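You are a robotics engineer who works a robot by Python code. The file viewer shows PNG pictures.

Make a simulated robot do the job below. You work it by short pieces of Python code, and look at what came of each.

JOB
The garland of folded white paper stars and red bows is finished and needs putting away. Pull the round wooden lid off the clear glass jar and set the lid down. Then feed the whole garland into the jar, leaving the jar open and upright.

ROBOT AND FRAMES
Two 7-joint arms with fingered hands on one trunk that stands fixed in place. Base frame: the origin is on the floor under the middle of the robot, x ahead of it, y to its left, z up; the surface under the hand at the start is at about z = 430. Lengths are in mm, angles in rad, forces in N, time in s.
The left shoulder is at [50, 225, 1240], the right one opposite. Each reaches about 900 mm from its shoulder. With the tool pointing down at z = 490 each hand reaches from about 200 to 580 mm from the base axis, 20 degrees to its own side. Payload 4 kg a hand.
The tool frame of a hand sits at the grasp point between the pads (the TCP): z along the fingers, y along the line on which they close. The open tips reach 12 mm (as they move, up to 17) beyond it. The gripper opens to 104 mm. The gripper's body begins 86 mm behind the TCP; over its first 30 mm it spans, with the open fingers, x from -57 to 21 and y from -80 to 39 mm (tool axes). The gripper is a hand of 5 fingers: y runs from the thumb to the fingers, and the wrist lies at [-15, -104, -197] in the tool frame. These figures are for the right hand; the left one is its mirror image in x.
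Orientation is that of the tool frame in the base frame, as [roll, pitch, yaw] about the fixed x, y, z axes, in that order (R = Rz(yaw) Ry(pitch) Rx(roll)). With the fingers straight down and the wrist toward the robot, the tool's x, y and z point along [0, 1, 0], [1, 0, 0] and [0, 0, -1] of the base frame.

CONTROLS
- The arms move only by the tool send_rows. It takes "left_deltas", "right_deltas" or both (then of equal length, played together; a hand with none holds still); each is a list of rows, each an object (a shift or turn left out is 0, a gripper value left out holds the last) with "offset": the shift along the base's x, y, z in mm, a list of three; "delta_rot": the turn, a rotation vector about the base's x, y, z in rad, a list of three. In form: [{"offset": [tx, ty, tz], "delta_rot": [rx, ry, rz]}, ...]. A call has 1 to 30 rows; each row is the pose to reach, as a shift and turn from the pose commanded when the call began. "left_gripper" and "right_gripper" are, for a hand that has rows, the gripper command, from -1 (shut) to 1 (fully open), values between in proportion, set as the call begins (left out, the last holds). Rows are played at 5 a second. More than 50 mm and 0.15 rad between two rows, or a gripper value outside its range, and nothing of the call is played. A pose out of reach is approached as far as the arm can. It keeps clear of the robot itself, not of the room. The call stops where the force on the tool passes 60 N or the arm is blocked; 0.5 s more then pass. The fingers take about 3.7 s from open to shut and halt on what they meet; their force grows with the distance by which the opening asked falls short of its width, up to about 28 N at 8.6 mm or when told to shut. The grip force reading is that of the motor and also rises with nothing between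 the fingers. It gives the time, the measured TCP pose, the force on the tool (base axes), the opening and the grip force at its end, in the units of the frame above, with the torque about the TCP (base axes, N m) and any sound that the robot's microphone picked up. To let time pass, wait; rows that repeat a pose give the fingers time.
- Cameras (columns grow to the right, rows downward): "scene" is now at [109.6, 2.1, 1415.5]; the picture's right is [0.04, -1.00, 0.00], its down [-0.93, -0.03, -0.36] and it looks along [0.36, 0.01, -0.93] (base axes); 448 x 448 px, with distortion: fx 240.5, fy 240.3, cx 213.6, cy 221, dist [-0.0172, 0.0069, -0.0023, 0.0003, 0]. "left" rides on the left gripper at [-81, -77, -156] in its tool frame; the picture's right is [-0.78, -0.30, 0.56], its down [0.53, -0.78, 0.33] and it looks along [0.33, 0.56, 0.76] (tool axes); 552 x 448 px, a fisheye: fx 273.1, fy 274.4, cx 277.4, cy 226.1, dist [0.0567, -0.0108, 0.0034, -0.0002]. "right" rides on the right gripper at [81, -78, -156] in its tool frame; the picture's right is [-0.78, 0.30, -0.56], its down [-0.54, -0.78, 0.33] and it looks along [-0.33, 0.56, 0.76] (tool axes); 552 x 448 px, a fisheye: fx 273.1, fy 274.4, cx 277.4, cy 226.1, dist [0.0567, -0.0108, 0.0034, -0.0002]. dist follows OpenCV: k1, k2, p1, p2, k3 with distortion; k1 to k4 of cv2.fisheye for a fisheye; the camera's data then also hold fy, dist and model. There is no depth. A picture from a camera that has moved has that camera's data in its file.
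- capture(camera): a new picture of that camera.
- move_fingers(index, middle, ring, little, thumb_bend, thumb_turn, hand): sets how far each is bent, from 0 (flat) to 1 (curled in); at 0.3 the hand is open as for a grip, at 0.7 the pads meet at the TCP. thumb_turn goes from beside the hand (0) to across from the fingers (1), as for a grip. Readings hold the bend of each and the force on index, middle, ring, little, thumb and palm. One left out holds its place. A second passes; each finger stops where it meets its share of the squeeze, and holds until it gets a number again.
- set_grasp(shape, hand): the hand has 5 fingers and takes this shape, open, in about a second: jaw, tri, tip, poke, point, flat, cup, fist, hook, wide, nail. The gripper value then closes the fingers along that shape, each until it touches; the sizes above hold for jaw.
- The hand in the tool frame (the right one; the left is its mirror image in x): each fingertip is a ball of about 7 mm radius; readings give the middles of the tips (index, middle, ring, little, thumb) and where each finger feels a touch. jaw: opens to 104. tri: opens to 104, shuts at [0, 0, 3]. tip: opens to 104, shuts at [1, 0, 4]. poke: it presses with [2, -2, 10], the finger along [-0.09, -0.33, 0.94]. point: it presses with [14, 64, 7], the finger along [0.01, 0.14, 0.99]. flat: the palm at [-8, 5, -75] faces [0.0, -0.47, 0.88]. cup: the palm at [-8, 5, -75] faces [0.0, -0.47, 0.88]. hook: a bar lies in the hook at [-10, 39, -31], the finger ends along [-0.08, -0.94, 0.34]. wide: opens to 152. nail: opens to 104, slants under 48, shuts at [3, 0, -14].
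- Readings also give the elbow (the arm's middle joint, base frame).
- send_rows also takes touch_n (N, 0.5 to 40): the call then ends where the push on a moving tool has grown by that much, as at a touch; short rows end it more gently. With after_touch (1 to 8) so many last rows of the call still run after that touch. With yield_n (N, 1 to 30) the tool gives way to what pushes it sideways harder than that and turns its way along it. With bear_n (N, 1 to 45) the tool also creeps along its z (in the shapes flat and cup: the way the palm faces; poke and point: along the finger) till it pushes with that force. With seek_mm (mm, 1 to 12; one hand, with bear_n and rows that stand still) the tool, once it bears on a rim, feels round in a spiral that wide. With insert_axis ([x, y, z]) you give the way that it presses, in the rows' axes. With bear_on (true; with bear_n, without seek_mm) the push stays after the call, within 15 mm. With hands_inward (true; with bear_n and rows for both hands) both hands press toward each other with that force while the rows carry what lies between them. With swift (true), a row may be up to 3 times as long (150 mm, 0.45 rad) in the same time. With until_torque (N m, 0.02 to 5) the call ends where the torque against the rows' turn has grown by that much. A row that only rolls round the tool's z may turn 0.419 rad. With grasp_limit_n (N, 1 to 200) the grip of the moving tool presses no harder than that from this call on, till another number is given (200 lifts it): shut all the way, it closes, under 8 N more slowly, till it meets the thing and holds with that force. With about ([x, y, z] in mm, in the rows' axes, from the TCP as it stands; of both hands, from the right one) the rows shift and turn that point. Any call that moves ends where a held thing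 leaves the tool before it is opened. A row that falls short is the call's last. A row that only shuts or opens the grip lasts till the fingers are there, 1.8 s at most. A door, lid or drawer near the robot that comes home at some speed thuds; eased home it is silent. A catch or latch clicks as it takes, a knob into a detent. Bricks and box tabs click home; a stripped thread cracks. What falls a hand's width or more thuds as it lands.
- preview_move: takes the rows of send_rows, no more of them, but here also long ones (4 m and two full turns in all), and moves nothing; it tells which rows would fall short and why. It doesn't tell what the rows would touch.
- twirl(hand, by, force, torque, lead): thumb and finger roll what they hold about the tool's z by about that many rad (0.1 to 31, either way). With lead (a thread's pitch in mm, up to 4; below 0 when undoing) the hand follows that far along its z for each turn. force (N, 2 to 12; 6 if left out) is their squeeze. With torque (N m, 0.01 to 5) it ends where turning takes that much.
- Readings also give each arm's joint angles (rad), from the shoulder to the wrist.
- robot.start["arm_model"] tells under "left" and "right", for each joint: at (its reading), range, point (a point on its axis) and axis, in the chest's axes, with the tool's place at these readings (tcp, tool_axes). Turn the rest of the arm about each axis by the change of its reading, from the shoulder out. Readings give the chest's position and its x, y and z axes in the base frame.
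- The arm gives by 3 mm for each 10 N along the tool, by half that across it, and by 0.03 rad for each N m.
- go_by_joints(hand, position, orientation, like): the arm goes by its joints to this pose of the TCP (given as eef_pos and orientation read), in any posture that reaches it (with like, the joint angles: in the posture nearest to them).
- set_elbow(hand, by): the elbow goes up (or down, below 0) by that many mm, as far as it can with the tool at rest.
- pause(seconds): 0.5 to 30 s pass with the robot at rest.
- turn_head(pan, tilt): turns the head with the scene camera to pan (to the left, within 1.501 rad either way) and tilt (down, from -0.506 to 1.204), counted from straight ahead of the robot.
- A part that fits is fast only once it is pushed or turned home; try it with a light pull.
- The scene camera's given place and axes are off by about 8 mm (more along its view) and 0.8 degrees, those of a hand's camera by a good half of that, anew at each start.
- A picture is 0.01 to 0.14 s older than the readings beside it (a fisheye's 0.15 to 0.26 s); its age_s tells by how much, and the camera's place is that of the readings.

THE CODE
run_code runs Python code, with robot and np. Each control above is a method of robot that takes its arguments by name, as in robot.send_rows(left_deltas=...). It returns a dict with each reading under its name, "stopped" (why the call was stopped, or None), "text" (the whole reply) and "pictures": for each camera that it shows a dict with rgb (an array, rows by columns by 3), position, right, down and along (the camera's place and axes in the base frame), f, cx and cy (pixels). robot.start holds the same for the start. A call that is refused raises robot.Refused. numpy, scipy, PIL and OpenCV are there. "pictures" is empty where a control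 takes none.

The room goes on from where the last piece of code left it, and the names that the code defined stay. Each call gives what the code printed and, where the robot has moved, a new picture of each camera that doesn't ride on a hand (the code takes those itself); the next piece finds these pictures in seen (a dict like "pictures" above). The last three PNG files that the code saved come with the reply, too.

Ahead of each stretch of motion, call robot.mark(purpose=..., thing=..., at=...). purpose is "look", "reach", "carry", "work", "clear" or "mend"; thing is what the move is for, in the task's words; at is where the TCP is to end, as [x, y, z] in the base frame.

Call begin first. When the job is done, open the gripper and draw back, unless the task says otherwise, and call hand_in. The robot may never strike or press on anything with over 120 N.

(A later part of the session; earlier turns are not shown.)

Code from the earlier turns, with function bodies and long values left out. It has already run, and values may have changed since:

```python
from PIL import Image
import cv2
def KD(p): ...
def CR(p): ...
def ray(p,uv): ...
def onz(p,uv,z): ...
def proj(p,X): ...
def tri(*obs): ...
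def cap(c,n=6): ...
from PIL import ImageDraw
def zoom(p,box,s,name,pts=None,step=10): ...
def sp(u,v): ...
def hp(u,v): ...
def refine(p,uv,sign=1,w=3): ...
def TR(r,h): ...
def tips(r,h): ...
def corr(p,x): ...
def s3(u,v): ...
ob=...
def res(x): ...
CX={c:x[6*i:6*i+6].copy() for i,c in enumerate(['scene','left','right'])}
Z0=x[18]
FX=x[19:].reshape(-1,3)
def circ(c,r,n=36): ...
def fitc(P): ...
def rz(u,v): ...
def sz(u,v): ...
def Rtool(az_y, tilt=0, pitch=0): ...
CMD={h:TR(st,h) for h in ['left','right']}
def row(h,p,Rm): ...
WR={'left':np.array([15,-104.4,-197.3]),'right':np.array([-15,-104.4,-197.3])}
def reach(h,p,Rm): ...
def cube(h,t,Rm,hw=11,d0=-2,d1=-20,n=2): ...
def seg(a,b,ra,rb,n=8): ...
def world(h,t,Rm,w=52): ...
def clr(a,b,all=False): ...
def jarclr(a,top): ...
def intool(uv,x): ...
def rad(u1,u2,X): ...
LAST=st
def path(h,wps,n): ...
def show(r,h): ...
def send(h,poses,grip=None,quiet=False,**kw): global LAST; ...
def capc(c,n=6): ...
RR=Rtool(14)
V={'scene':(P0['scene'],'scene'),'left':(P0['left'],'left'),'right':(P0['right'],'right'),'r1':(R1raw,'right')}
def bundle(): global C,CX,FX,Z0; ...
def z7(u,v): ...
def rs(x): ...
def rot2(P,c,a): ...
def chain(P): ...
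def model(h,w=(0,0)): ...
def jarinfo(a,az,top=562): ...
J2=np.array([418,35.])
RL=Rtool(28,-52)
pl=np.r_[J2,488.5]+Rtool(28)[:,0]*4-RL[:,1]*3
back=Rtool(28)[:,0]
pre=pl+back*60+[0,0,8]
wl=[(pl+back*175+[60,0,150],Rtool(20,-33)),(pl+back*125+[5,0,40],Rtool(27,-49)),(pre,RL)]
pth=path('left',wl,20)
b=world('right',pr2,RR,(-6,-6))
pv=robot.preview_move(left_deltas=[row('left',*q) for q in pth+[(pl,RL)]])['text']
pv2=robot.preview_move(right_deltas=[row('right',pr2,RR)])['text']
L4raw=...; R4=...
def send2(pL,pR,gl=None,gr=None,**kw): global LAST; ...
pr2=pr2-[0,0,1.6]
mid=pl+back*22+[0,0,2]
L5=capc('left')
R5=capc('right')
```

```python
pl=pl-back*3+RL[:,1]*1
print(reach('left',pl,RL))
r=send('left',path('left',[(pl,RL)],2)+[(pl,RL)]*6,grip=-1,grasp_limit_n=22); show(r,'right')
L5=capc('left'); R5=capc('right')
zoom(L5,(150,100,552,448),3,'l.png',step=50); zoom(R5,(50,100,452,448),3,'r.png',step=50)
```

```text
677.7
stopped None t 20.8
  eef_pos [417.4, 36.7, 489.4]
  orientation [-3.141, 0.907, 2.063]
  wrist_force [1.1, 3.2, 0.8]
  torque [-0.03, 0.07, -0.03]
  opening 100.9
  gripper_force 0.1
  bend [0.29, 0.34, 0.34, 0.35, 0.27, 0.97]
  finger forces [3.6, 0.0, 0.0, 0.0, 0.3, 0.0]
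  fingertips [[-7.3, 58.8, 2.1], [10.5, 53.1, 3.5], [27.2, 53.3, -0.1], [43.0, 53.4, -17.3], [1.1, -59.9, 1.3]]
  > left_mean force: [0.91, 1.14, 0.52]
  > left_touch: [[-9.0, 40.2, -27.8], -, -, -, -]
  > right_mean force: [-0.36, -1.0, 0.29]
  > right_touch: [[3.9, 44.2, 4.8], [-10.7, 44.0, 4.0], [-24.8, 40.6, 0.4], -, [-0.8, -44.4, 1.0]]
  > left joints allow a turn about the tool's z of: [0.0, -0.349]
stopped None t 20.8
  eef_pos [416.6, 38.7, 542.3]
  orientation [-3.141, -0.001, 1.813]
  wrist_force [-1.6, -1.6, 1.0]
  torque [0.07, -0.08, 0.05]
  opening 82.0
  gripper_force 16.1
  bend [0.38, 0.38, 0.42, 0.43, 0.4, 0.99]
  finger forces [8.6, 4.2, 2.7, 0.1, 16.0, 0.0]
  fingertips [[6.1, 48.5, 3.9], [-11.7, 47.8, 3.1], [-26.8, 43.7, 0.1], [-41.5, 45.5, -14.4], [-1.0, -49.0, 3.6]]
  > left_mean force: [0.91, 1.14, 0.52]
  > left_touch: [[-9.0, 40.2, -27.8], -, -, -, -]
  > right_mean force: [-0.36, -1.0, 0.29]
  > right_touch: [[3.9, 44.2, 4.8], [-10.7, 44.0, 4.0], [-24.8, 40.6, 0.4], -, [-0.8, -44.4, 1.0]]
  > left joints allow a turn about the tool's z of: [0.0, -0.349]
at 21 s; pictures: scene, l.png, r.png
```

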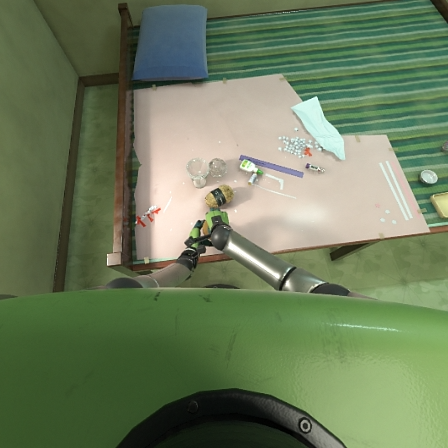

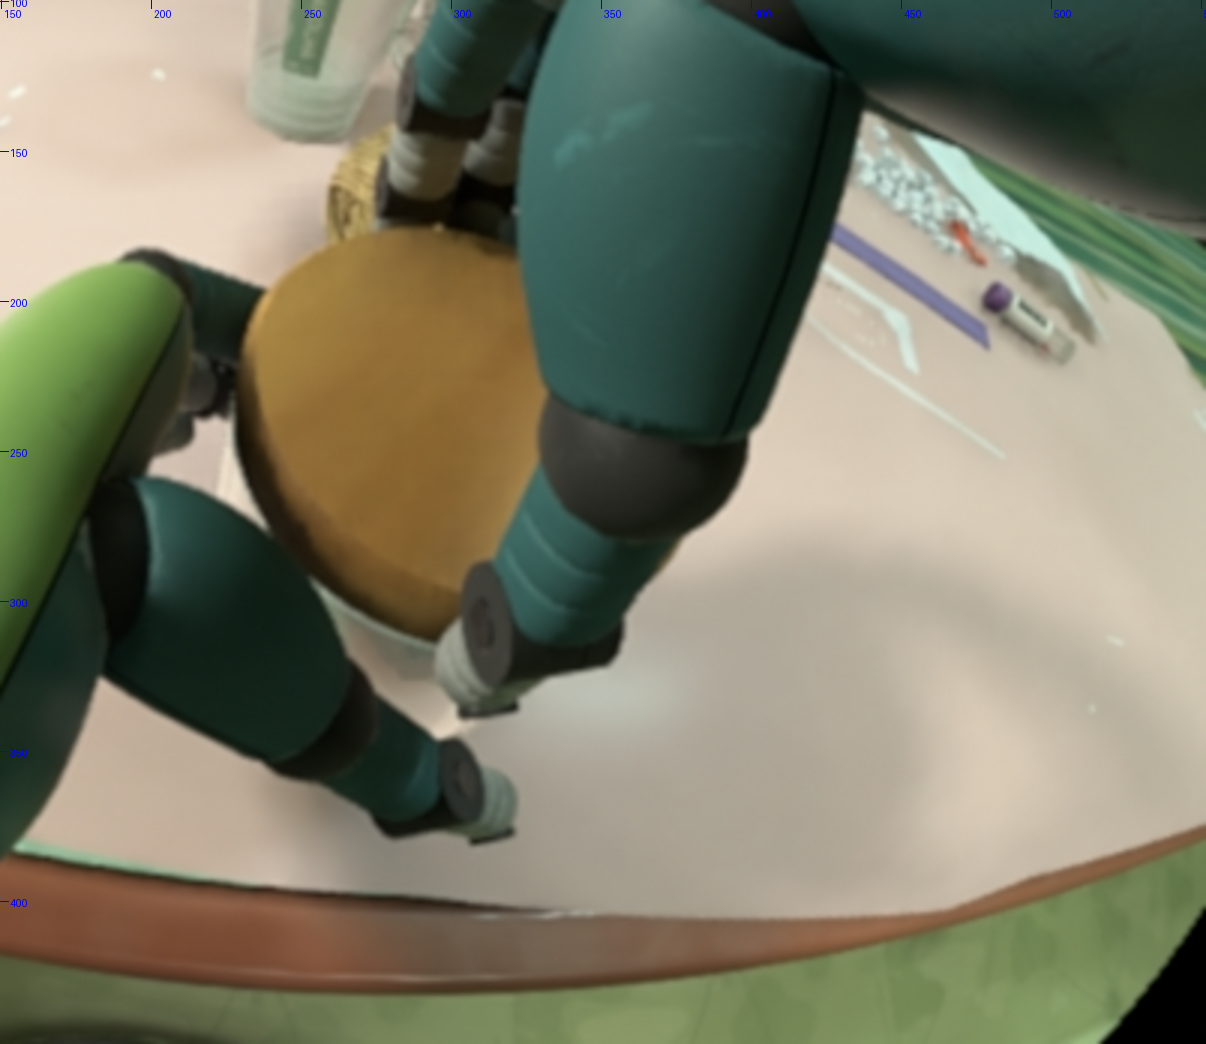

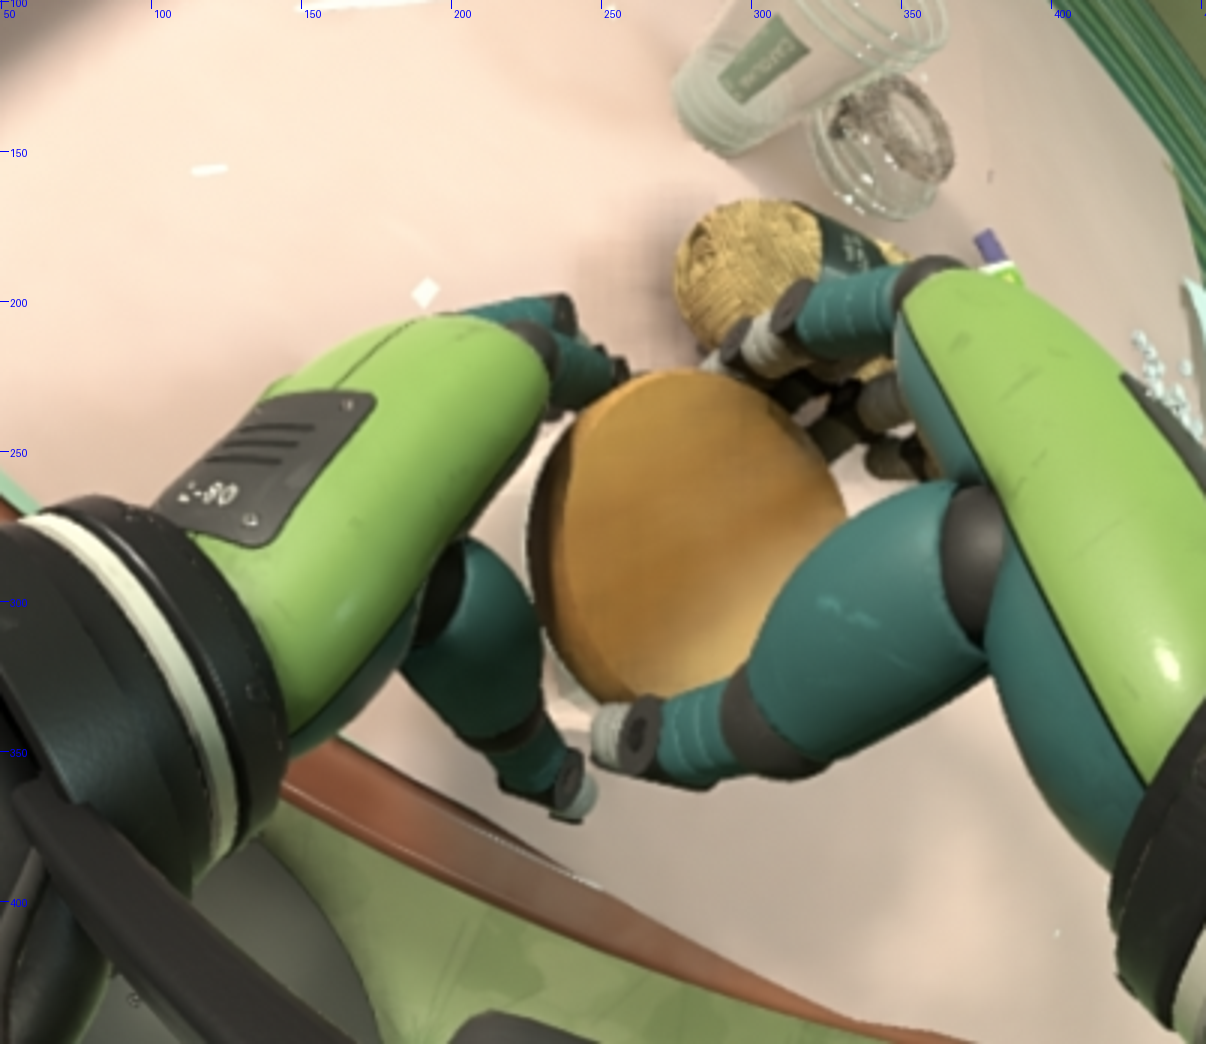

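```python
r=robot.pause(seconds=.5); show(r,'left'); show(r,'right')
L5=capc('left'); R5=capc('right')
zoom(L5,(150,100,552,448),2,'l.png',step=50); zoom(R5,(50,100,452,448),2,'r.png',step=50)
```

```text
stopped None t 21.3
  eef_pos [417.6, 36.7, 489.4]
  orientation [-3.141, 0.907, 2.063]
  wrist_force [3.1, 2.9, -0.2]
  torque [-0.04, 0.06, -0.02]
  opening 92.2
  gripper_force 20.1
  bend [0.3, 0.38, 0.39, 0.39, 0.35, 0.98]
  finger forces [4.1, 0.3, 0.0, 0.0, 0.0, 0.0]
  fingertips [[-7.3, 57.9, 3.1], [10.5, 48.7, 4.3], [27.7, 47.6, 0.3], [44.1, 49.1, -14.6], [0.5, -57.4, 1.6]]
  > left_mean force: [2.31, 2.69, 0.68]
  > left_touch: [[-9.5, 39.6, -27.9], -, -, -, -]
  > right_mean force: [-2.59, -1.67, 1.05]
  > right_touch: [[3.6, 43.8, 4.4], [-9.2, 44.0, 4.2], [-24.5, 39.2, 0.0], -, [-0.5, -44.4, 0.9]]
stopped None t 21.3
  eef_pos [416.8, 38.3, 542.3]
  orientation [-3.141, -0.001, 1.815]
  wrist_force [-2.8, -2.0, 1.6]
  torque [0.07, -0.03, 0.06]
  opening 81.8
  gripper_force 16.0
  bend [0.38, 0.38, 0.42, 0.43, 0.4, 0.99]
  finger forces [8.1, 4.1, 2.4, 0.0, 16.7, 0.0]
  fingertips [[6.1, 48.5, 3.9], [-11.7, 47.8, 3.1], [-26.8, 43.7, 0.1], [-41.5, 45.5, -14.4], [-0.1, -47.9, 3.6]]
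  > left_mean force: [2.31, 2.69, 0.68]
  > left_touch: [[-9.5, 39.6, -27.9], -, -, -, -]
  > right_mean force: [-2.59, -1.67, 1.05]
  > right_touch: [[3.6, 43.8, 4.4], [-9.2, 44.0, 4.2], [-24.5, 39.2, 0.0], -, [-0.5, -44.4, 0.9]]
at 21 s; pictures: scene, l.png, r.png
```

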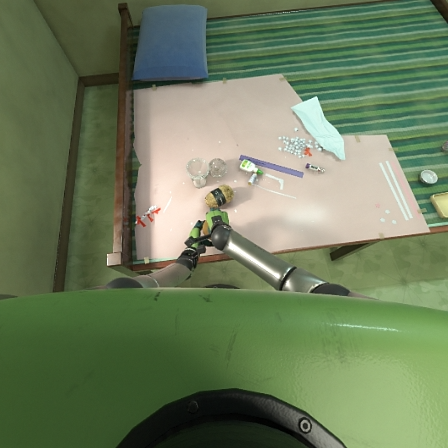

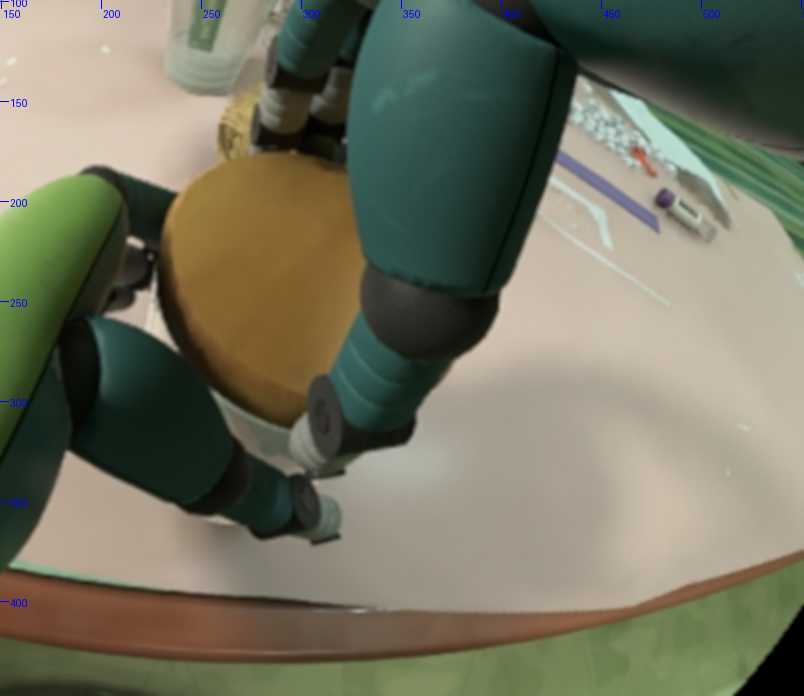

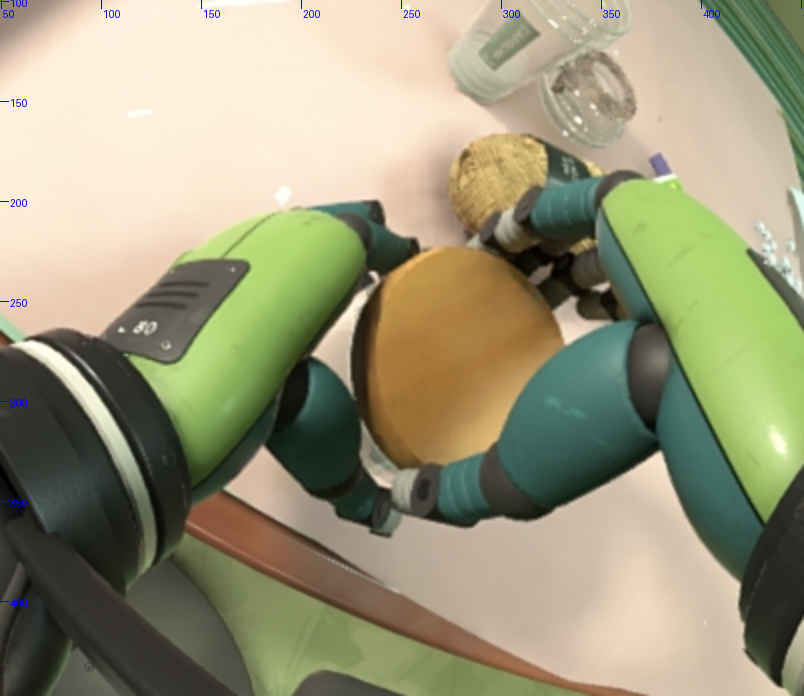

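```python
r=robot.pause(seconds=.5); show(r,'left'); show(r,'right')
```

```text
stopped None t 21.8
  eef_pos [415.8, 35.0, 489.3]
  orientation [-3.138, 0.907, 2.064]
  wrist_force [-0.8, 3.2, 3.4]
  torque [-0.06, 0.15, -0.07]
  opening 91.0
  gripper_force 21.9
  bend [0.34, 0.38, 0.38, 0.41, 0.34, 0.98]
  finger forces [15.9, 6.5, 0.0, 0.0, 22.6, 0.1]
  fingertips [[-6.1, 53.0, 3.2], [10.5, 48.7, 4.3], [27.1, 48.9, 0.2], [42.2, 46.2, -14.2], [-0.5, -49.4, 4.0]]
  > left_mean force: [-0.75, 2.51, 3.19]
  > left_touch: [[-8.6, 42.4, -27.3], [11.2, 45.3, 4.8], -, -, [-2.7, -39.5, -25.0]]
  > right_mean force: [-0.6, -2.18, 0.18]
  > right_touch: [[4.4, 43.7, 4.7], [-10.5, 43.9, 4.2], [-24.7, 40.0, 0.0], -, [-1.3, -43.7, 1.3]]
stopped None t 21.8
  eef_pos [415.7, 37.6, 542.1]
  orientation [3.14, -0.001, 1.815]
  wrist_force [0.6, -2.1, 1.1]
  torque [0.02, -0.05, 0.07]
  opening 81.8
  gripper_force 16.2
  bend [0.38, 0.38, 0.42, 0.43, 0.4, 0.99]
  finger forces [8.5, 4.9, 2.9, 0.0, 15.8, 0.1]
  fingertips [[6.1, 48.5, 3.9], [-11.7, 47.8, 3.1], [-26.8, 43.7, 0.1], [-41.5, 45.5, -14.4], [-1.2, -49.2, 2.4]]
  > left_mean force: [-0.75, 2.51, 3.19]
  > left_touch: [[-8.6, 42.4, -27.3], [11.2, 45.3, 4.8], -, -, [-2.7, -39.5, -25.0]]
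  > right_mean force: [-0.6, -2.18, 0.18]
  > right_touch: [[4.4, 43.7, 4.7], [-10.5, 43.9, 4.2], [-24.7, 40.0, 0.0], -, [-1.3, -43.7, 1.3]]
at 22 s; pictures: scene
```

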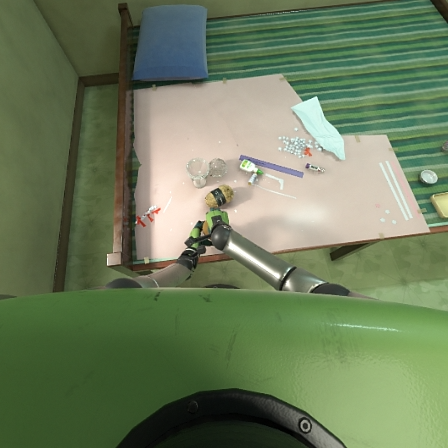

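```python
p3=pr2+[0,-1.5,18]
robot.mark(purpose='work',thing='round wooden lid',at=p3.tolist())
r=send('right',[(pr2+np.array([0,-1.5,z]),RR) for z in (.5,1.5,3,5,7,9.5,12,15,18)],grip=-1,grasp_limit_n=24); show(r,'left')
L6=capc('left'); R6=capc('right')
zoom(L6,(150,100,552,448),3,'l.png',step=50); zoom(R6,(50,100,452,448),3,'r.png',step=50)
```

```text
stopped None t 24.1
  eef_pos [416.0, 38.7, 558.9]
  orientation [-3.141, -0.001, 1.813]
  wrist_force [-0.1, -0.4, -0.3]
  torque [-0.02, 0.0, -0.04]
  opening 80.2
  gripper_force 24.3
  bend [0.38, 0.37, 0.42, 0.43, 0.42, 0.99]
  finger forces [11.9, 7.6, 3.7, 0.1, 23.4, 0.0]
  fingertips [[6.3, 49.2, 3.9], [-11.6, 50.3, 4.2], [-28.0, 44.1, 1.0], [-41.5, 45.5, -14.4], [0.9, -47.0, 2.8]]
  > left_touch: [[-9.1, 41.8, -27.1], [11.2, 44.5, 4.8], -, -, [-3.4, -40.1, -23.3]]
  > right_touch: [[5.3, 45.3, 4.2], [-11.2, 45.7, 3.8], [-24.7, 39.7, 0.9], -, [-0.4, -41.7, 2.2]]
  > right joints allow a turn about the tool's z of: [0.524, -0.873]
  > heard: pop
stopped None t 24.1
  eef_pos [416.0, 34.7, 489.3]
  orientation [-3.138, 0.907, 2.064]
  wrist_force [-1.2, 1.2, 3.3]
  torque [-0.02, 0.11, -0.02]
  opening 91.0
  gripper_force 22.2
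  bend [0.34, 0.38, 0.38, 0.41, 0.34, 0.98]
  finger forces [15.7, 6.6, 0.1, 0.1, 22.5, 0.1]
  fingertips [[-5.1, 53.7, 4.1], [10.5, 48.7, 4.3], [27.1, 48.9, 0.2], [41.6, 46.8, -14.5], [-0.5, -49.4, 4.0]]
  > left_touch: [[-9.1, 41.8, -27.1], [11.2, 44.5, 4.8], -, -, [-3.4, -40.1, -23.3]]
  > right_touch: [[5.3, 45.3, 4.2], [-11.2, 45.7, 3.8], [-24.7, 39.7, 0.9], -, [-0.4, -41.7, 2.2]]
  > right joints allow a turn about the tool's z of: [0.524, -0.873]
  > heard: pop
at 24 s; pictures: scene, l.png, r.png
```

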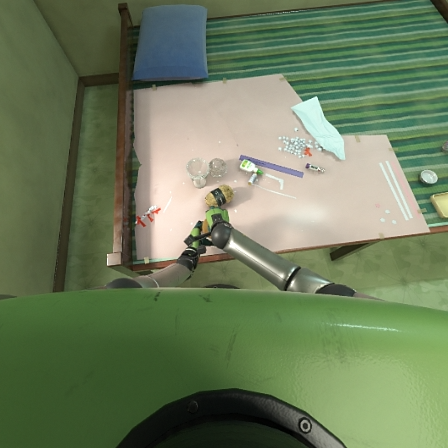

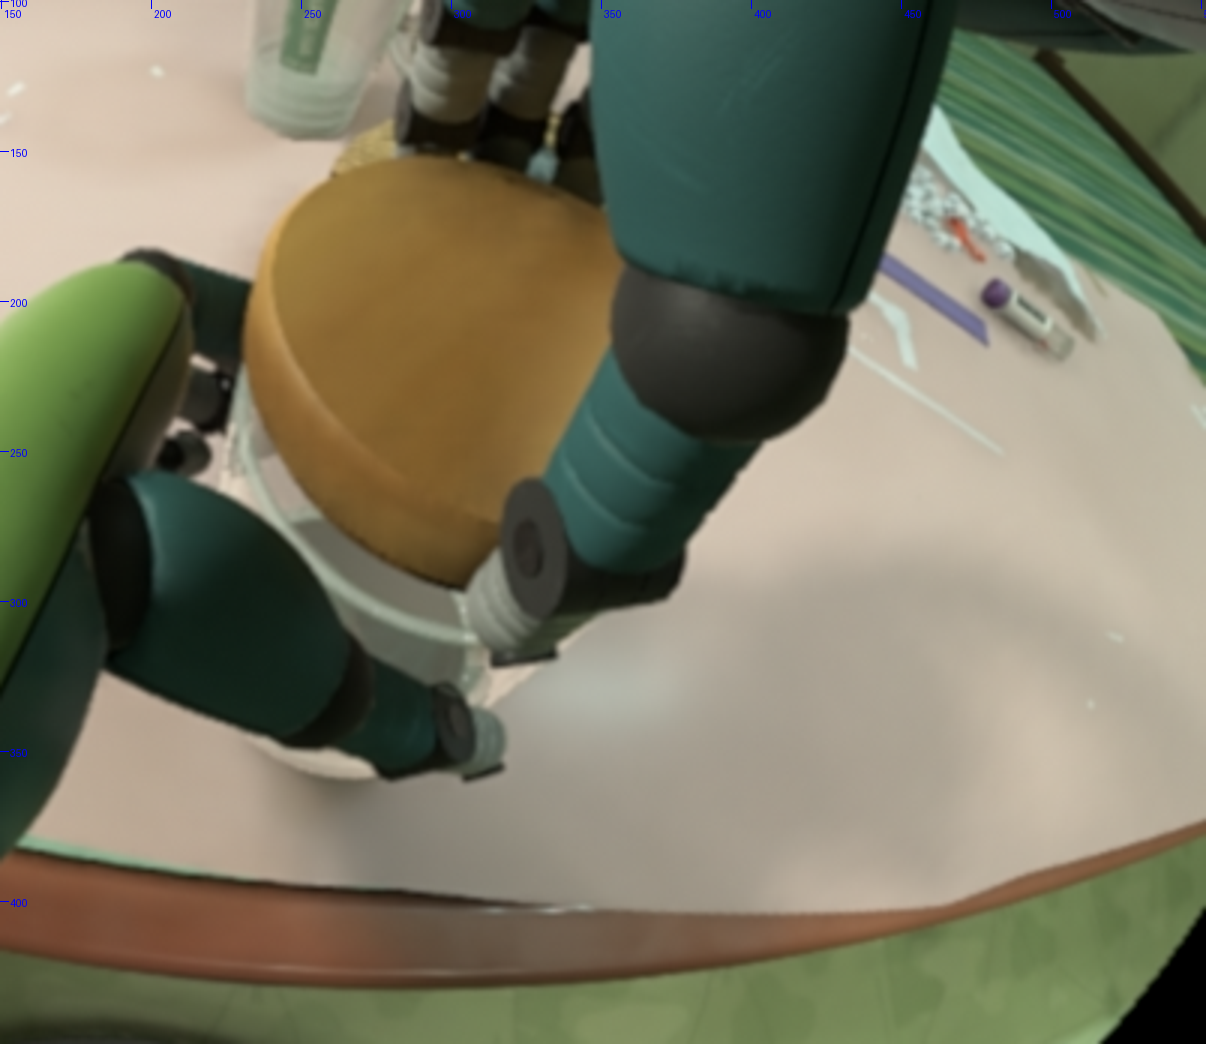

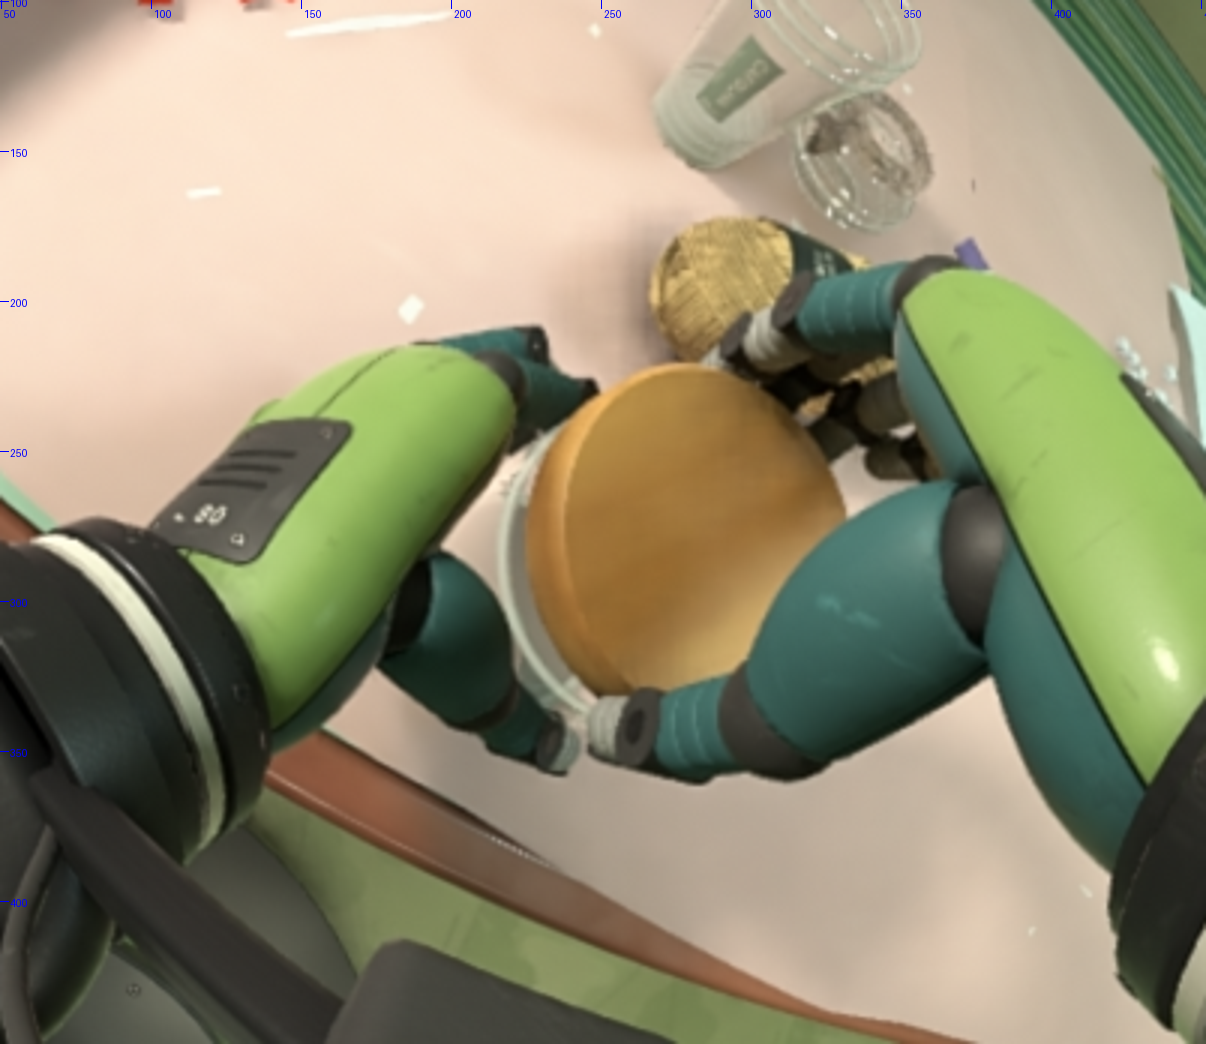

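```python
RS=Rtool(10); ps=np.array([445,-165,441.])
pth=path('right',[(p3+[0,-2,14],RR),(p3+[6,-30,28],RR),((438,-115,572),RS),((445,-160,515),RS),(ps+[0,0,19],RS)],15)
a=world('left',*TR(r,'left'),(0,0))
print([round(clr(a,world('right',p,Rm,(-6,-6)))) for p,Rm in pth],reach('right',ps-[0,0,7],RS)); print(np.array([p for p,_ in pth]).round().tolist())
robot.mark(purpose='carry',thing='round wooden lid',at=ps.tolist())
r=send('right',pth)
if not r['stopped']:
    r=send('right',[(ps+[0,0,z],RS) for z in np.arange(16,-8,-2.5)],touch_n=2)
L7=capc('left'); R7=capc('right')
zoom(L7,(150,100,552,448),3,'l.png',step=50); zoom(R7,(0,0,552,448),2,'r.png',step=50)
```

```text
[26, 37, 56, 60, 65, 77, 91, 106, 119, 128, 132, 132, 132, 133, 134] 676.9
[[416.0, 37.0, 569.0], [417.0, 31.0, 579.0], [421.0, 13.0, 586.0], [425.0, -8.0, 586.0], [428.0, -32.0, 585.0], [431.0, -58.0, 583.0], [434.0, -85.0, 579.0], [437.0, -109.0, 574.0], [440.0, -129.0, 564.0], [443.0, -147.0, 544.0], [445.0, -158.0, 521.0], [445.0, -162.0, 502.0], [445.0, -164.0, 485.0], [445.0, -165.0, 470.0], [445.0, -165.0, 460.0]]
stopped None t 27.6
  eef_pos [446.0, -164.5, 459.7]
  orientation [3.139, -0.001, 1.752]
  wrist_force [0.7, -0.6, 0.4]
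  torque [-0.01, -0.01, 0.0]
  opening 79.8
  gripper_force 24.2
  bend [0.38, 0.37, 0.42, 0.43, 0.43, 0.99]
  finger forces [12.6, 7.0, 3.5, 0.0, 22.8, 0.1]
  fingertips [[5.8, 48.1, 3.8], [-11.6, 50.3, 4.2], [-27.2, 43.4, 0.6], [-41.5, 45.5, -14.4], [0.5, -47.2, 3.0]]
  > left_touch: [[-9.0, 42.4, -26.0], [10.9, 44.0, 4.8], -, -, [-2.6, -39.7, -24.5]]
  > right_touch: [[5.4, 44.7, 4.2], [-9.8, 45.1, 4.4], [-25.3, 40.3, -0.3], -, [-0.8, -42.6, 0.7]]
  > right joints allow a turn about the tool's z of: [0.873, -0.698]
stopped stopped in row 7 (right hand): the force on the tool changed by as much as was asked; the commanded pose now lies on the row's line, as far along as the tool got t 29.5
  eef_pos [446.1, -164.1, 447.7]
  orientation [3.14, 0.0, 1.75]
  wrist_force [-0.6, 1.0, -0.1]
  torque [0.01, -0.01, -0.02]
  opening 79.5
  gripper_force 23.6
  bend [0.38, 0.38, 0.42, 0.43, 0.43, 0.98]
  finger forces [12.5, 6.9, 3.4, 0.1, 22.4, 0.0]
  fingertips [[5.8, 48.1, 3.8], [-11.2, 48.8, 4.1], [-27.2, 43.4, 0.6], [-41.5, 45.5, -14.4], [1.1, -47.6, 3.3]]
  > left_touch: [[-8.8, 42.0, -25.4], [11.3, 44.1, 5.5], -, -, [-3.1, -40.0, -22.9]]
  > right_touch: [[4.9, 45.1, 4.3], [-11.0, 43.8, 4.1], [-24.4, 38.8, -0.3], -, [0.1, -42.9, 0.7]]
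  > right joints allow a turn about the tool's z of: [0.698, -0.524]
  > stopped in row 7 (right hand): the force on the tool changed by as much as was asked; the commanded pose now lies on the row's line, as far along as the tool got
at 30 s; pictures: scene, l.png, r.png
```

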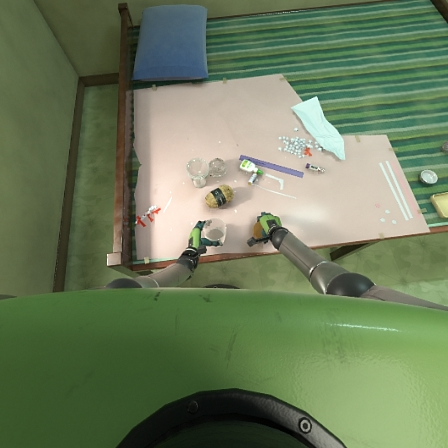

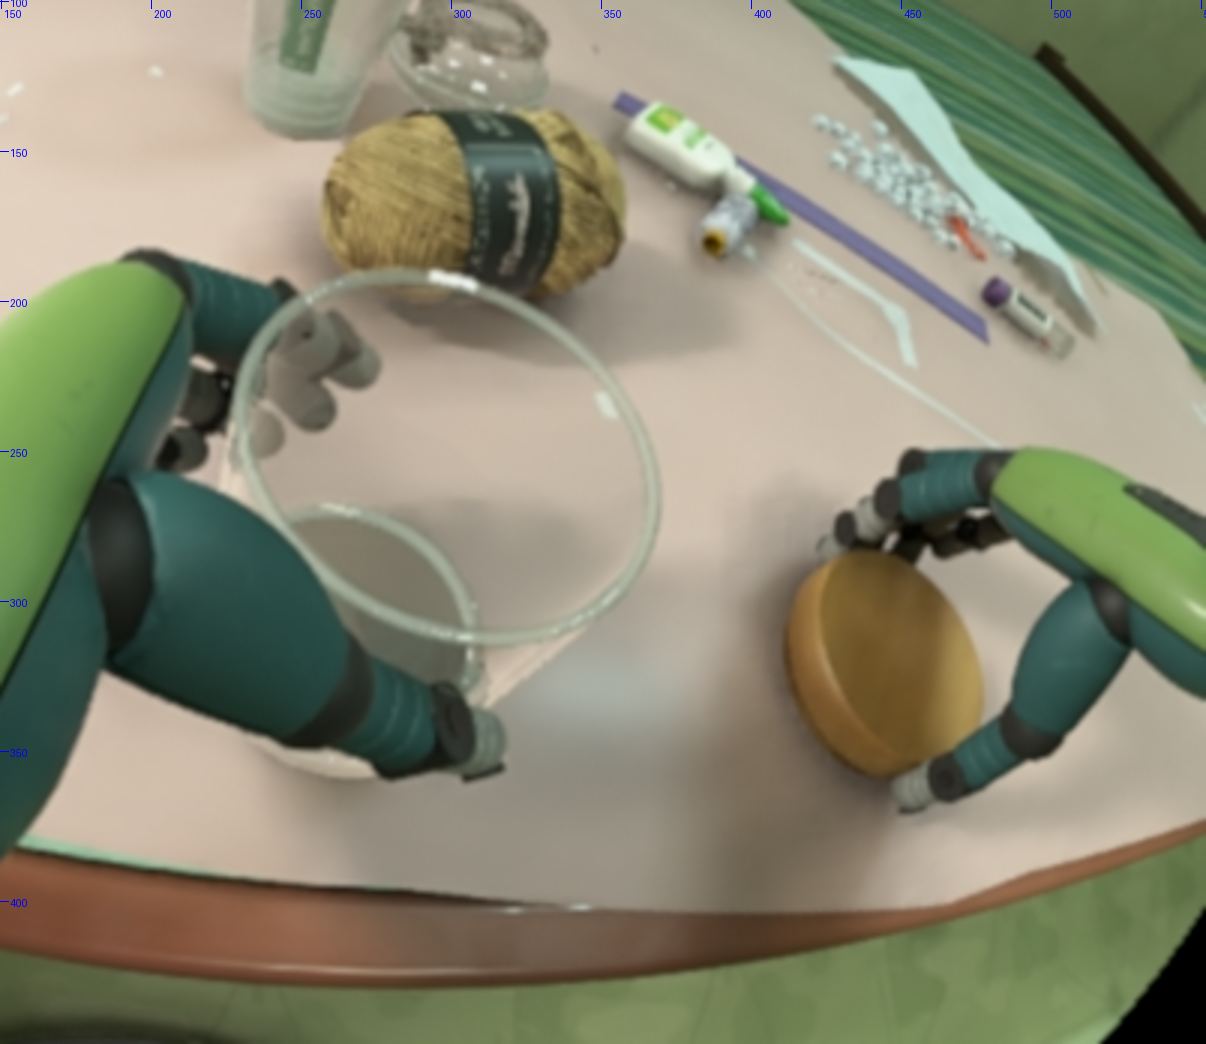

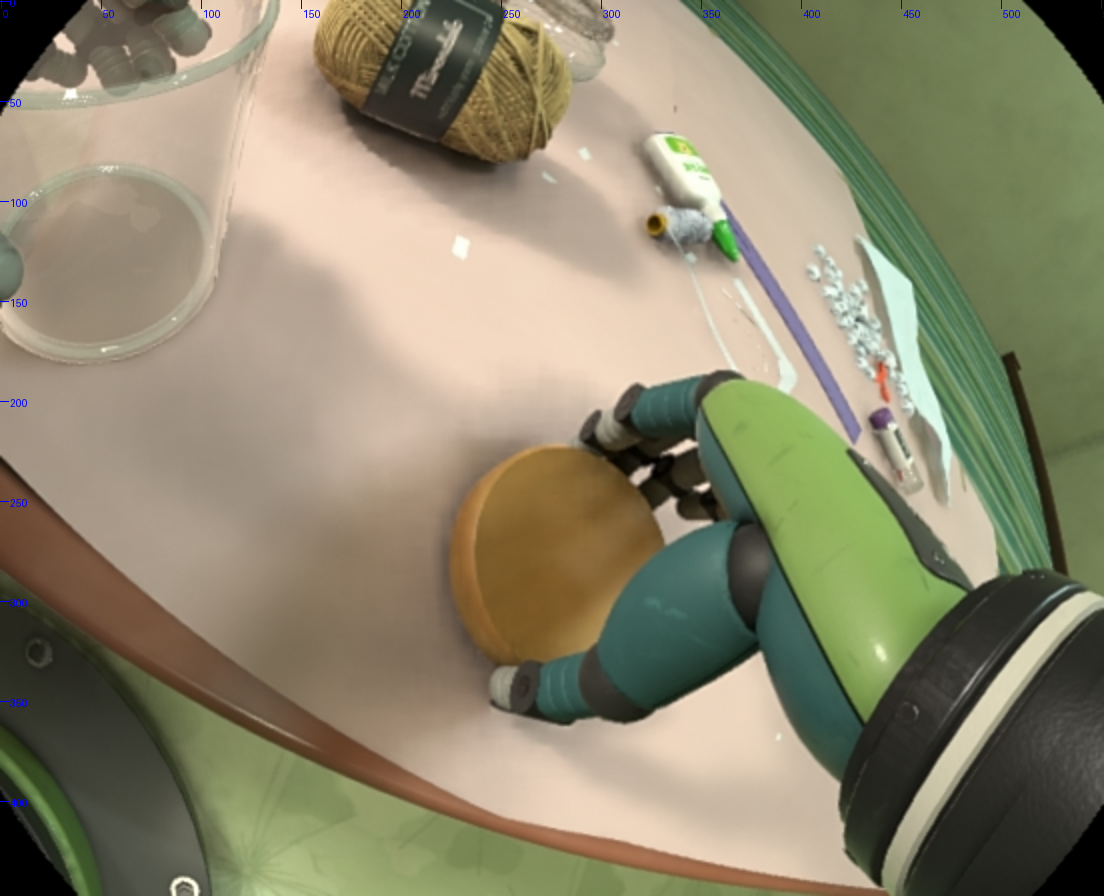

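```python
L7raw=cap('left'); R7raw=cap('right'); r7=r
def addview(name,raw,cam,ks,w=4):
    V[name]=(raw,cam); p=corr(raw,CX[cam])
    for k in ks:
        if isinstance(k,tuple): k,u=k
        else: u=proj(p,FX[k])
        q,a=refine(raw,u,-1 if k in (2,10) else 1,w=w); print(name,k,q,q-proj(p,FX[k]),round(a)); ob[k][name]=q
def z3(u,v): return np.array((150+u/3-.5,100+v/3-.5))
addview('l4',L4raw,'left',[(6,hp(391,266)),(3,hp(477,257)),(4,hp(472,452))],5)
addview('l7',L7raw,'left',[(6,z3(14,89)),(3,z3(156,71)),(9,z3(1115,636)),(8,z3(1091,703)),(2,z3(596,48))])
addview('r7',R7raw,'right',[(7,hp(461,247)),(2,hp(675,108)),(8,hp(778,736))],6)
bundle()
rim=[z3(*a) for a in [(240,420),(262,340),(320,292),(400,275),(500,295),(590,360),(645,450),(650,540),(600,610),(500,640),(400,622),(320,570)]]
rim2=[hp(*a) for a in [(20,100),(80,99),(150,85),(210,62),(255,32),(275,5)]]
for z in (526,530,534): print(z,fitc(onz(C['l7'],rim,z)),fitc(onz(C['r7'],rim2,z)))
print(fitc(onz(C['r7'],[hp(*a) for a in [(5,330),(50,357),(100,363),(160,346),(205,305),(218,265)]],Z0+1)))
```

```text
l4 6 [195.183 133.108] [1.026 0.052] 26
l4 3 [238.02  128.135] [ 0.511 -0.361] 28
l4 4 [235.841 225.968] [ 1.495 -1.679] 37
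l7 6 [154.605 129.269] [ 2.352 -0.134] 27
l7 3 [201.547 123.288] [ 2.196 -0.23 ] 25
l7 9 [517.729 311.364] [-2.233 -1.242] 9
l7 8 [514.841 337.769] [3.553 2.909] 6
l7 2 [348.041 115.983] [ 1.518 -0.081] 15
r7 7 [229.969 122.887] [ 0.895 -3.74 ] 39
r7 2 [337.19   53.909] [ 0.883 -2.139] 29
r7 8 [388.788 367.985] [ 1.83  -0.895] 32
[[-1.067  4.756 10.191  0.003 -0.021  0.004]
 [ 0.454 -1.866 -2.446  0.002  0.002  0.002]
 [-4.749 -2.609 -6.219 -0.002  0.002 -0.006]] 428.26203126163256 42.86700353437022 1.701850790851827
526 (array([422.7,  29.8]), np.float64(45.6)) (array([421.6,  46.7]), np.float64(51.0))
530 (array([419.3,  30.8]), np.float64(44.2)) (array([418.2,  39.8]), np.float64(48.5))
534 (array([415.8,  31.8]), np.float64(42.7)) (array([414.7,  32.9]), np.float64(46.0))
(array([417.7,  31.2]), np.float64(43.2))
at 30 s; pictures: none, as the robot has not moved
```

```python
def ortho(p,xr,yr,z,s=5,pts=None,grid=20):
    xs=np.arange(xr[1],xr[0],-1/s); ys=np.arange(yr[1],yr[0],-1/s)
    Y,X=np.meshgrid(ys,xs); u=proj(p,np.c_[X.ravel(),Y.ravel(),np.full(X.size,z)]).astype(np.float32)
    im=Image.fromarray(cv2.remap(p['rgb'],u[:,0].reshape(X.shape),u[:,1].reshape(X.shape),cv2.INTER_CUBIC)); d=ImageDraw.Draw(im)
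    for x_ in range(-(-xr[0]//grid)*grid,xr[1],grid):
        d.text((2,(xr[1]-x_)*s-5),str(x_),fill=(0,0,255))
        for y_ in range(-(-yr[0]//grid)*grid,yr[1],grid):
            a,b=(yr[1]-y_)*s,(xr[1]-x_)*s; d.line([a-3,b,a+3,b],fill=(0,0,255)); d.line([a,b-3,a,b+3],fill=(0,0,255)); d.text((a-8,2),str(y_),fill=(0,0,255))
    if pts is not None:
        for q in pts: a,b=(yr[1]-q[1])*s,(xr[1]-q[0])*s; d.ellipse([a-7*s,b-7*s,a+7*s,b+7*s],outline=(255,255,0))
    return im
ims=[ortho(C[v],(430,580),(260,420),Z0+6,4) for v in ('left','r1','l4')]+[ortho(R4,(430,580),(260,420),Z0+6,4)]
Image.fromarray(np.vstack([np.hstack(ims[:2]),np.hstack(ims[2:])])).save('o.png')
zoom(C['l4'],(40,125,160,200),10,'l.png'); zoom(R4,(55,40,165,105),10,'r.png')
for z in (520,530,540): print(z,onz(C['scene'],[s3(364,757),s3(371,500),s3(378,250)],z).round().tolist(),onz(C['left'],[hp(740,890),hp(612,665),hp(520,460)],z).round().tolist(),onz(C['l4'],[hp(0,195),hp(130,110),hp(300,25)],z).round().tolist())
```

```text
520 [[317.0, 384.0, 520.0], [700.0, 443.0, 520.0], [1208.0, 523.0, 520.0]] [[389.0, 395.0, 520.0], [598.0, 436.0, 520.0], [836.0, 464.0, 520.0]] [[471.0, 454.0, 520.0], [614.0, 480.0, 520.0], [1008.0, 567.0, 520.0]]
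530 [[315.0, 380.0, 530.0], [694.0, 438.0, 530.0], [1195.0, 517.0, 530.0]] [[392.0, 391.0, 530.0], [596.0, 431.0, 530.0], [829.0, 458.0, 530.0]] [[458.0, 430.0, 530.0], [590.0, 453.0, 530.0], [955.0, 534.0, 530.0]]
540 [[312.0, 375.0, 540.0], [687.0, 433.0, 540.0], [1183.0, 512.0, 540.0]] [[395.0, 387.0, 540.0], [594.0, 426.0, 540.0], [821.0, 453.0, 540.0]] [[444.0, 405.0, 540.0], [567.0, 427.0, 540.0], [903.0, 502.0, 540.0]]
at 30 s; pictures: o.png, l.png, r.png
```

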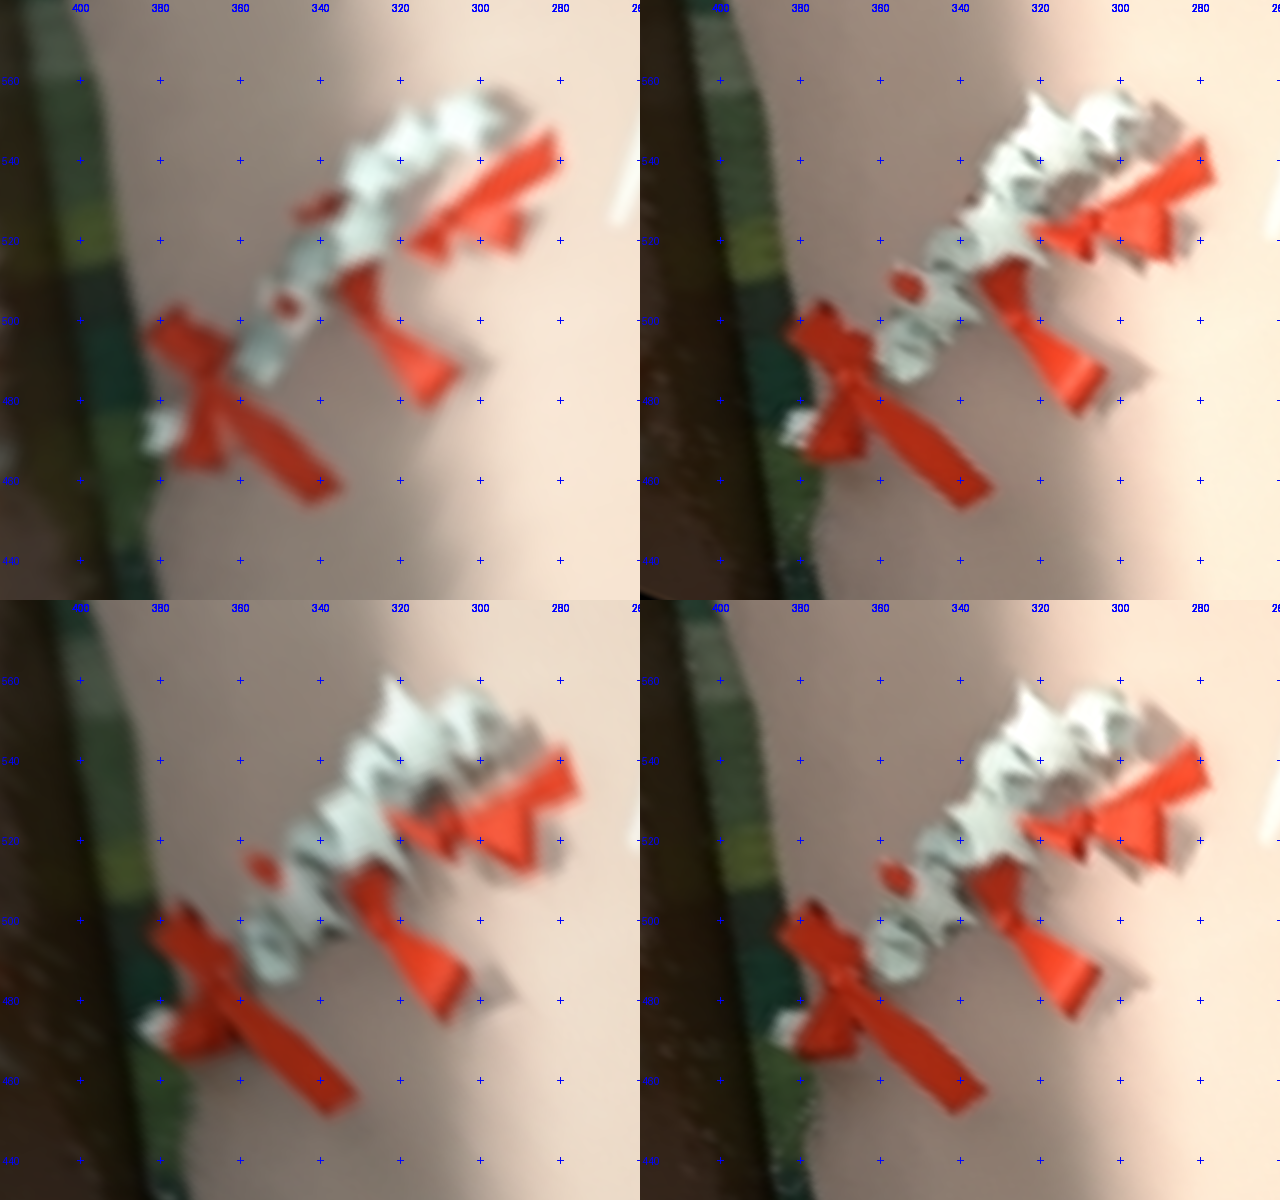

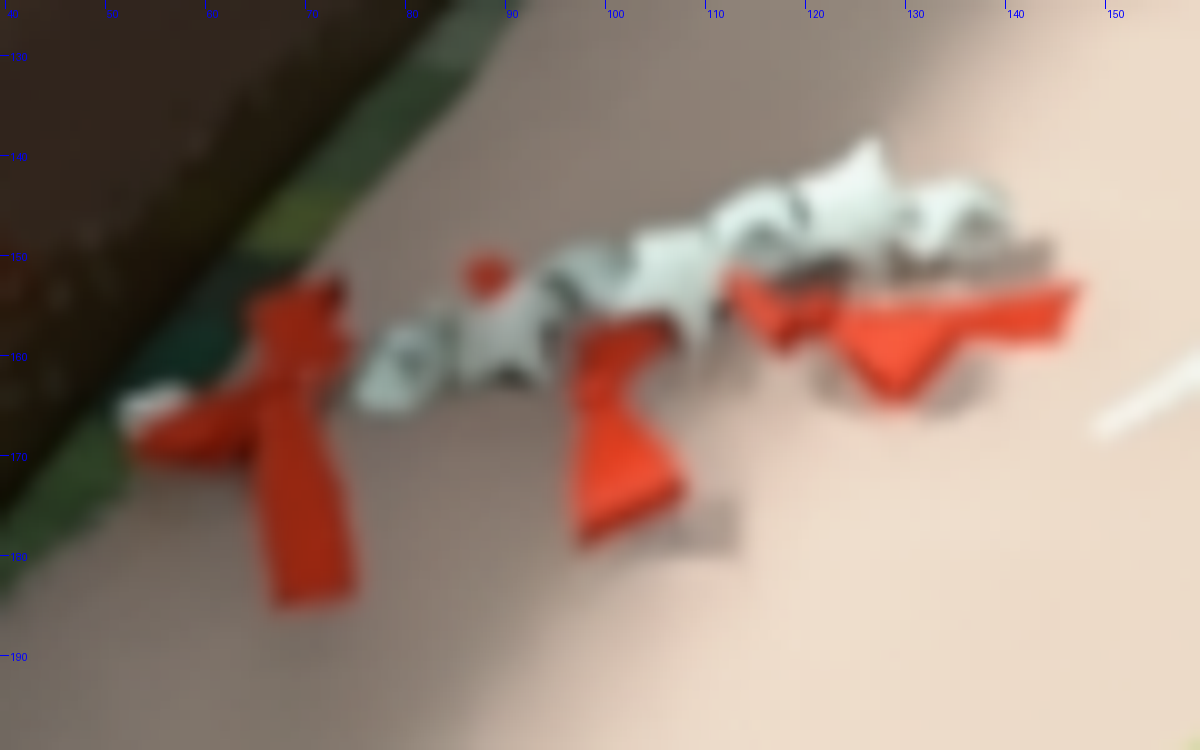

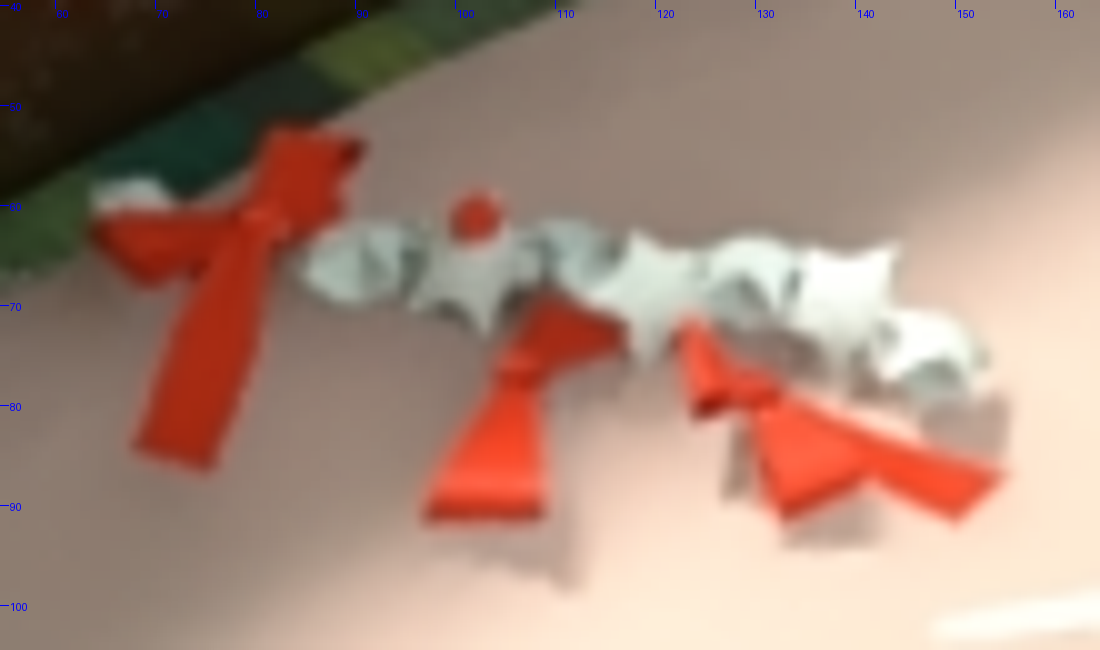

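```python
prest=np.array([430,-165,610.]); Rrest=Rtool(32)
robot.mark(purpose='clear',thing='round wooden lid',at=prest.tolist())
p0,R0=CMD['right']
r=send('right',[(p0,R0)],grip=1)
print(r['right_opening'])
if r['right_opening']>100:
    r=send('right',path('right',[(p0+[0,0,30],R0),(prest,Rrest)],9),quiet=True); print(r['stopped'],r['right_eef_pos'])
    robot.mark(purpose='clear',thing='clear glass jar',at=(pl+back*85+[0,0,15]).tolist())
    r=robot.move_fingers(index=0,middle=0,ring=0,little=.3,thumb_bend=.12,hand='left'); show(r,'left')
    print(np.linalg.norm(np.array(r['left_fingertips'])-WR['left'],axis=1))
L8=capc('left'); R8=capc('right')
zoom(L8,(0,0,552,448),2,'l.png',step=50); zoom(R8,(0,0,552,448),2,'r.png',step=50)
```

```text
stopped None t 30.9
  eef_pos [445.3, -164.6, 446.4]
  orientation [3.14, 0.0, 1.75]
  wrist_force [-1.2, 1.0, -0.4]
  torque [0.01, 0.0, 0.01]
  opening 101.1
  gripper_force 0.1
  bend [0.31, 0.3, 0.3, 0.3, 0.28, 0.97]
  finger forces [0.0, 0.0, 0.0, 0.1, 0.0, 0.0]
  fingertips [[6.2, 60.2, 3.0], [-11.2, 58.1, 4.2], [-28.1, 59.5, -0.5], [-42.9, 57.0, -19.5], [0.7, -60.3, 2.0]]
  > left_mean force: [-0.23, 0.53, 2.99]
  > left_touch: [[-8.9, 42.2, -25.6], [9.7, 43.8, 5.8], -, -, [-2.7, -40.7, -23.7]]
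  > right_mean force: [0.06, -0.28, -0.12]
  > right joints allow a turn about the tool's z of: [0.698, -0.524]
101.1
None [430.3, -165.7, 609.2]
stopped None t 34.3
  eef_pos [416.6, 35.2, 488.9]
  orientation [-3.141, 0.906, 2.064]
  wrist_force [0.8, 0.2, -0.6]
  torque [0.02, 0.02, 0.03]
  opening 135.1
  gripper_force 0.0
  bend [0.18, 0.11, 0.08, 0.32, 0.12, 1.0]
  finger forces [0.1, 0.0, 0.0, 0.1, 0.0, 0.0]
  fingertips [[-9.5, 76.0, -5.9], [10.6, 91.3, -8.6], [31.6, 89.1, -16.9], [41.9, 54.9, -18.1], [5.7, -73.2, -5.4]]
  > left_mean force: [-0.15, 0.12, 0.78]
  > right_mean force: [-0.05, 0.04, 0.21]
[264.156 271.893 265.07  241.273 194.642]
at 34 s; pictures: scene, l.png, r.png
```

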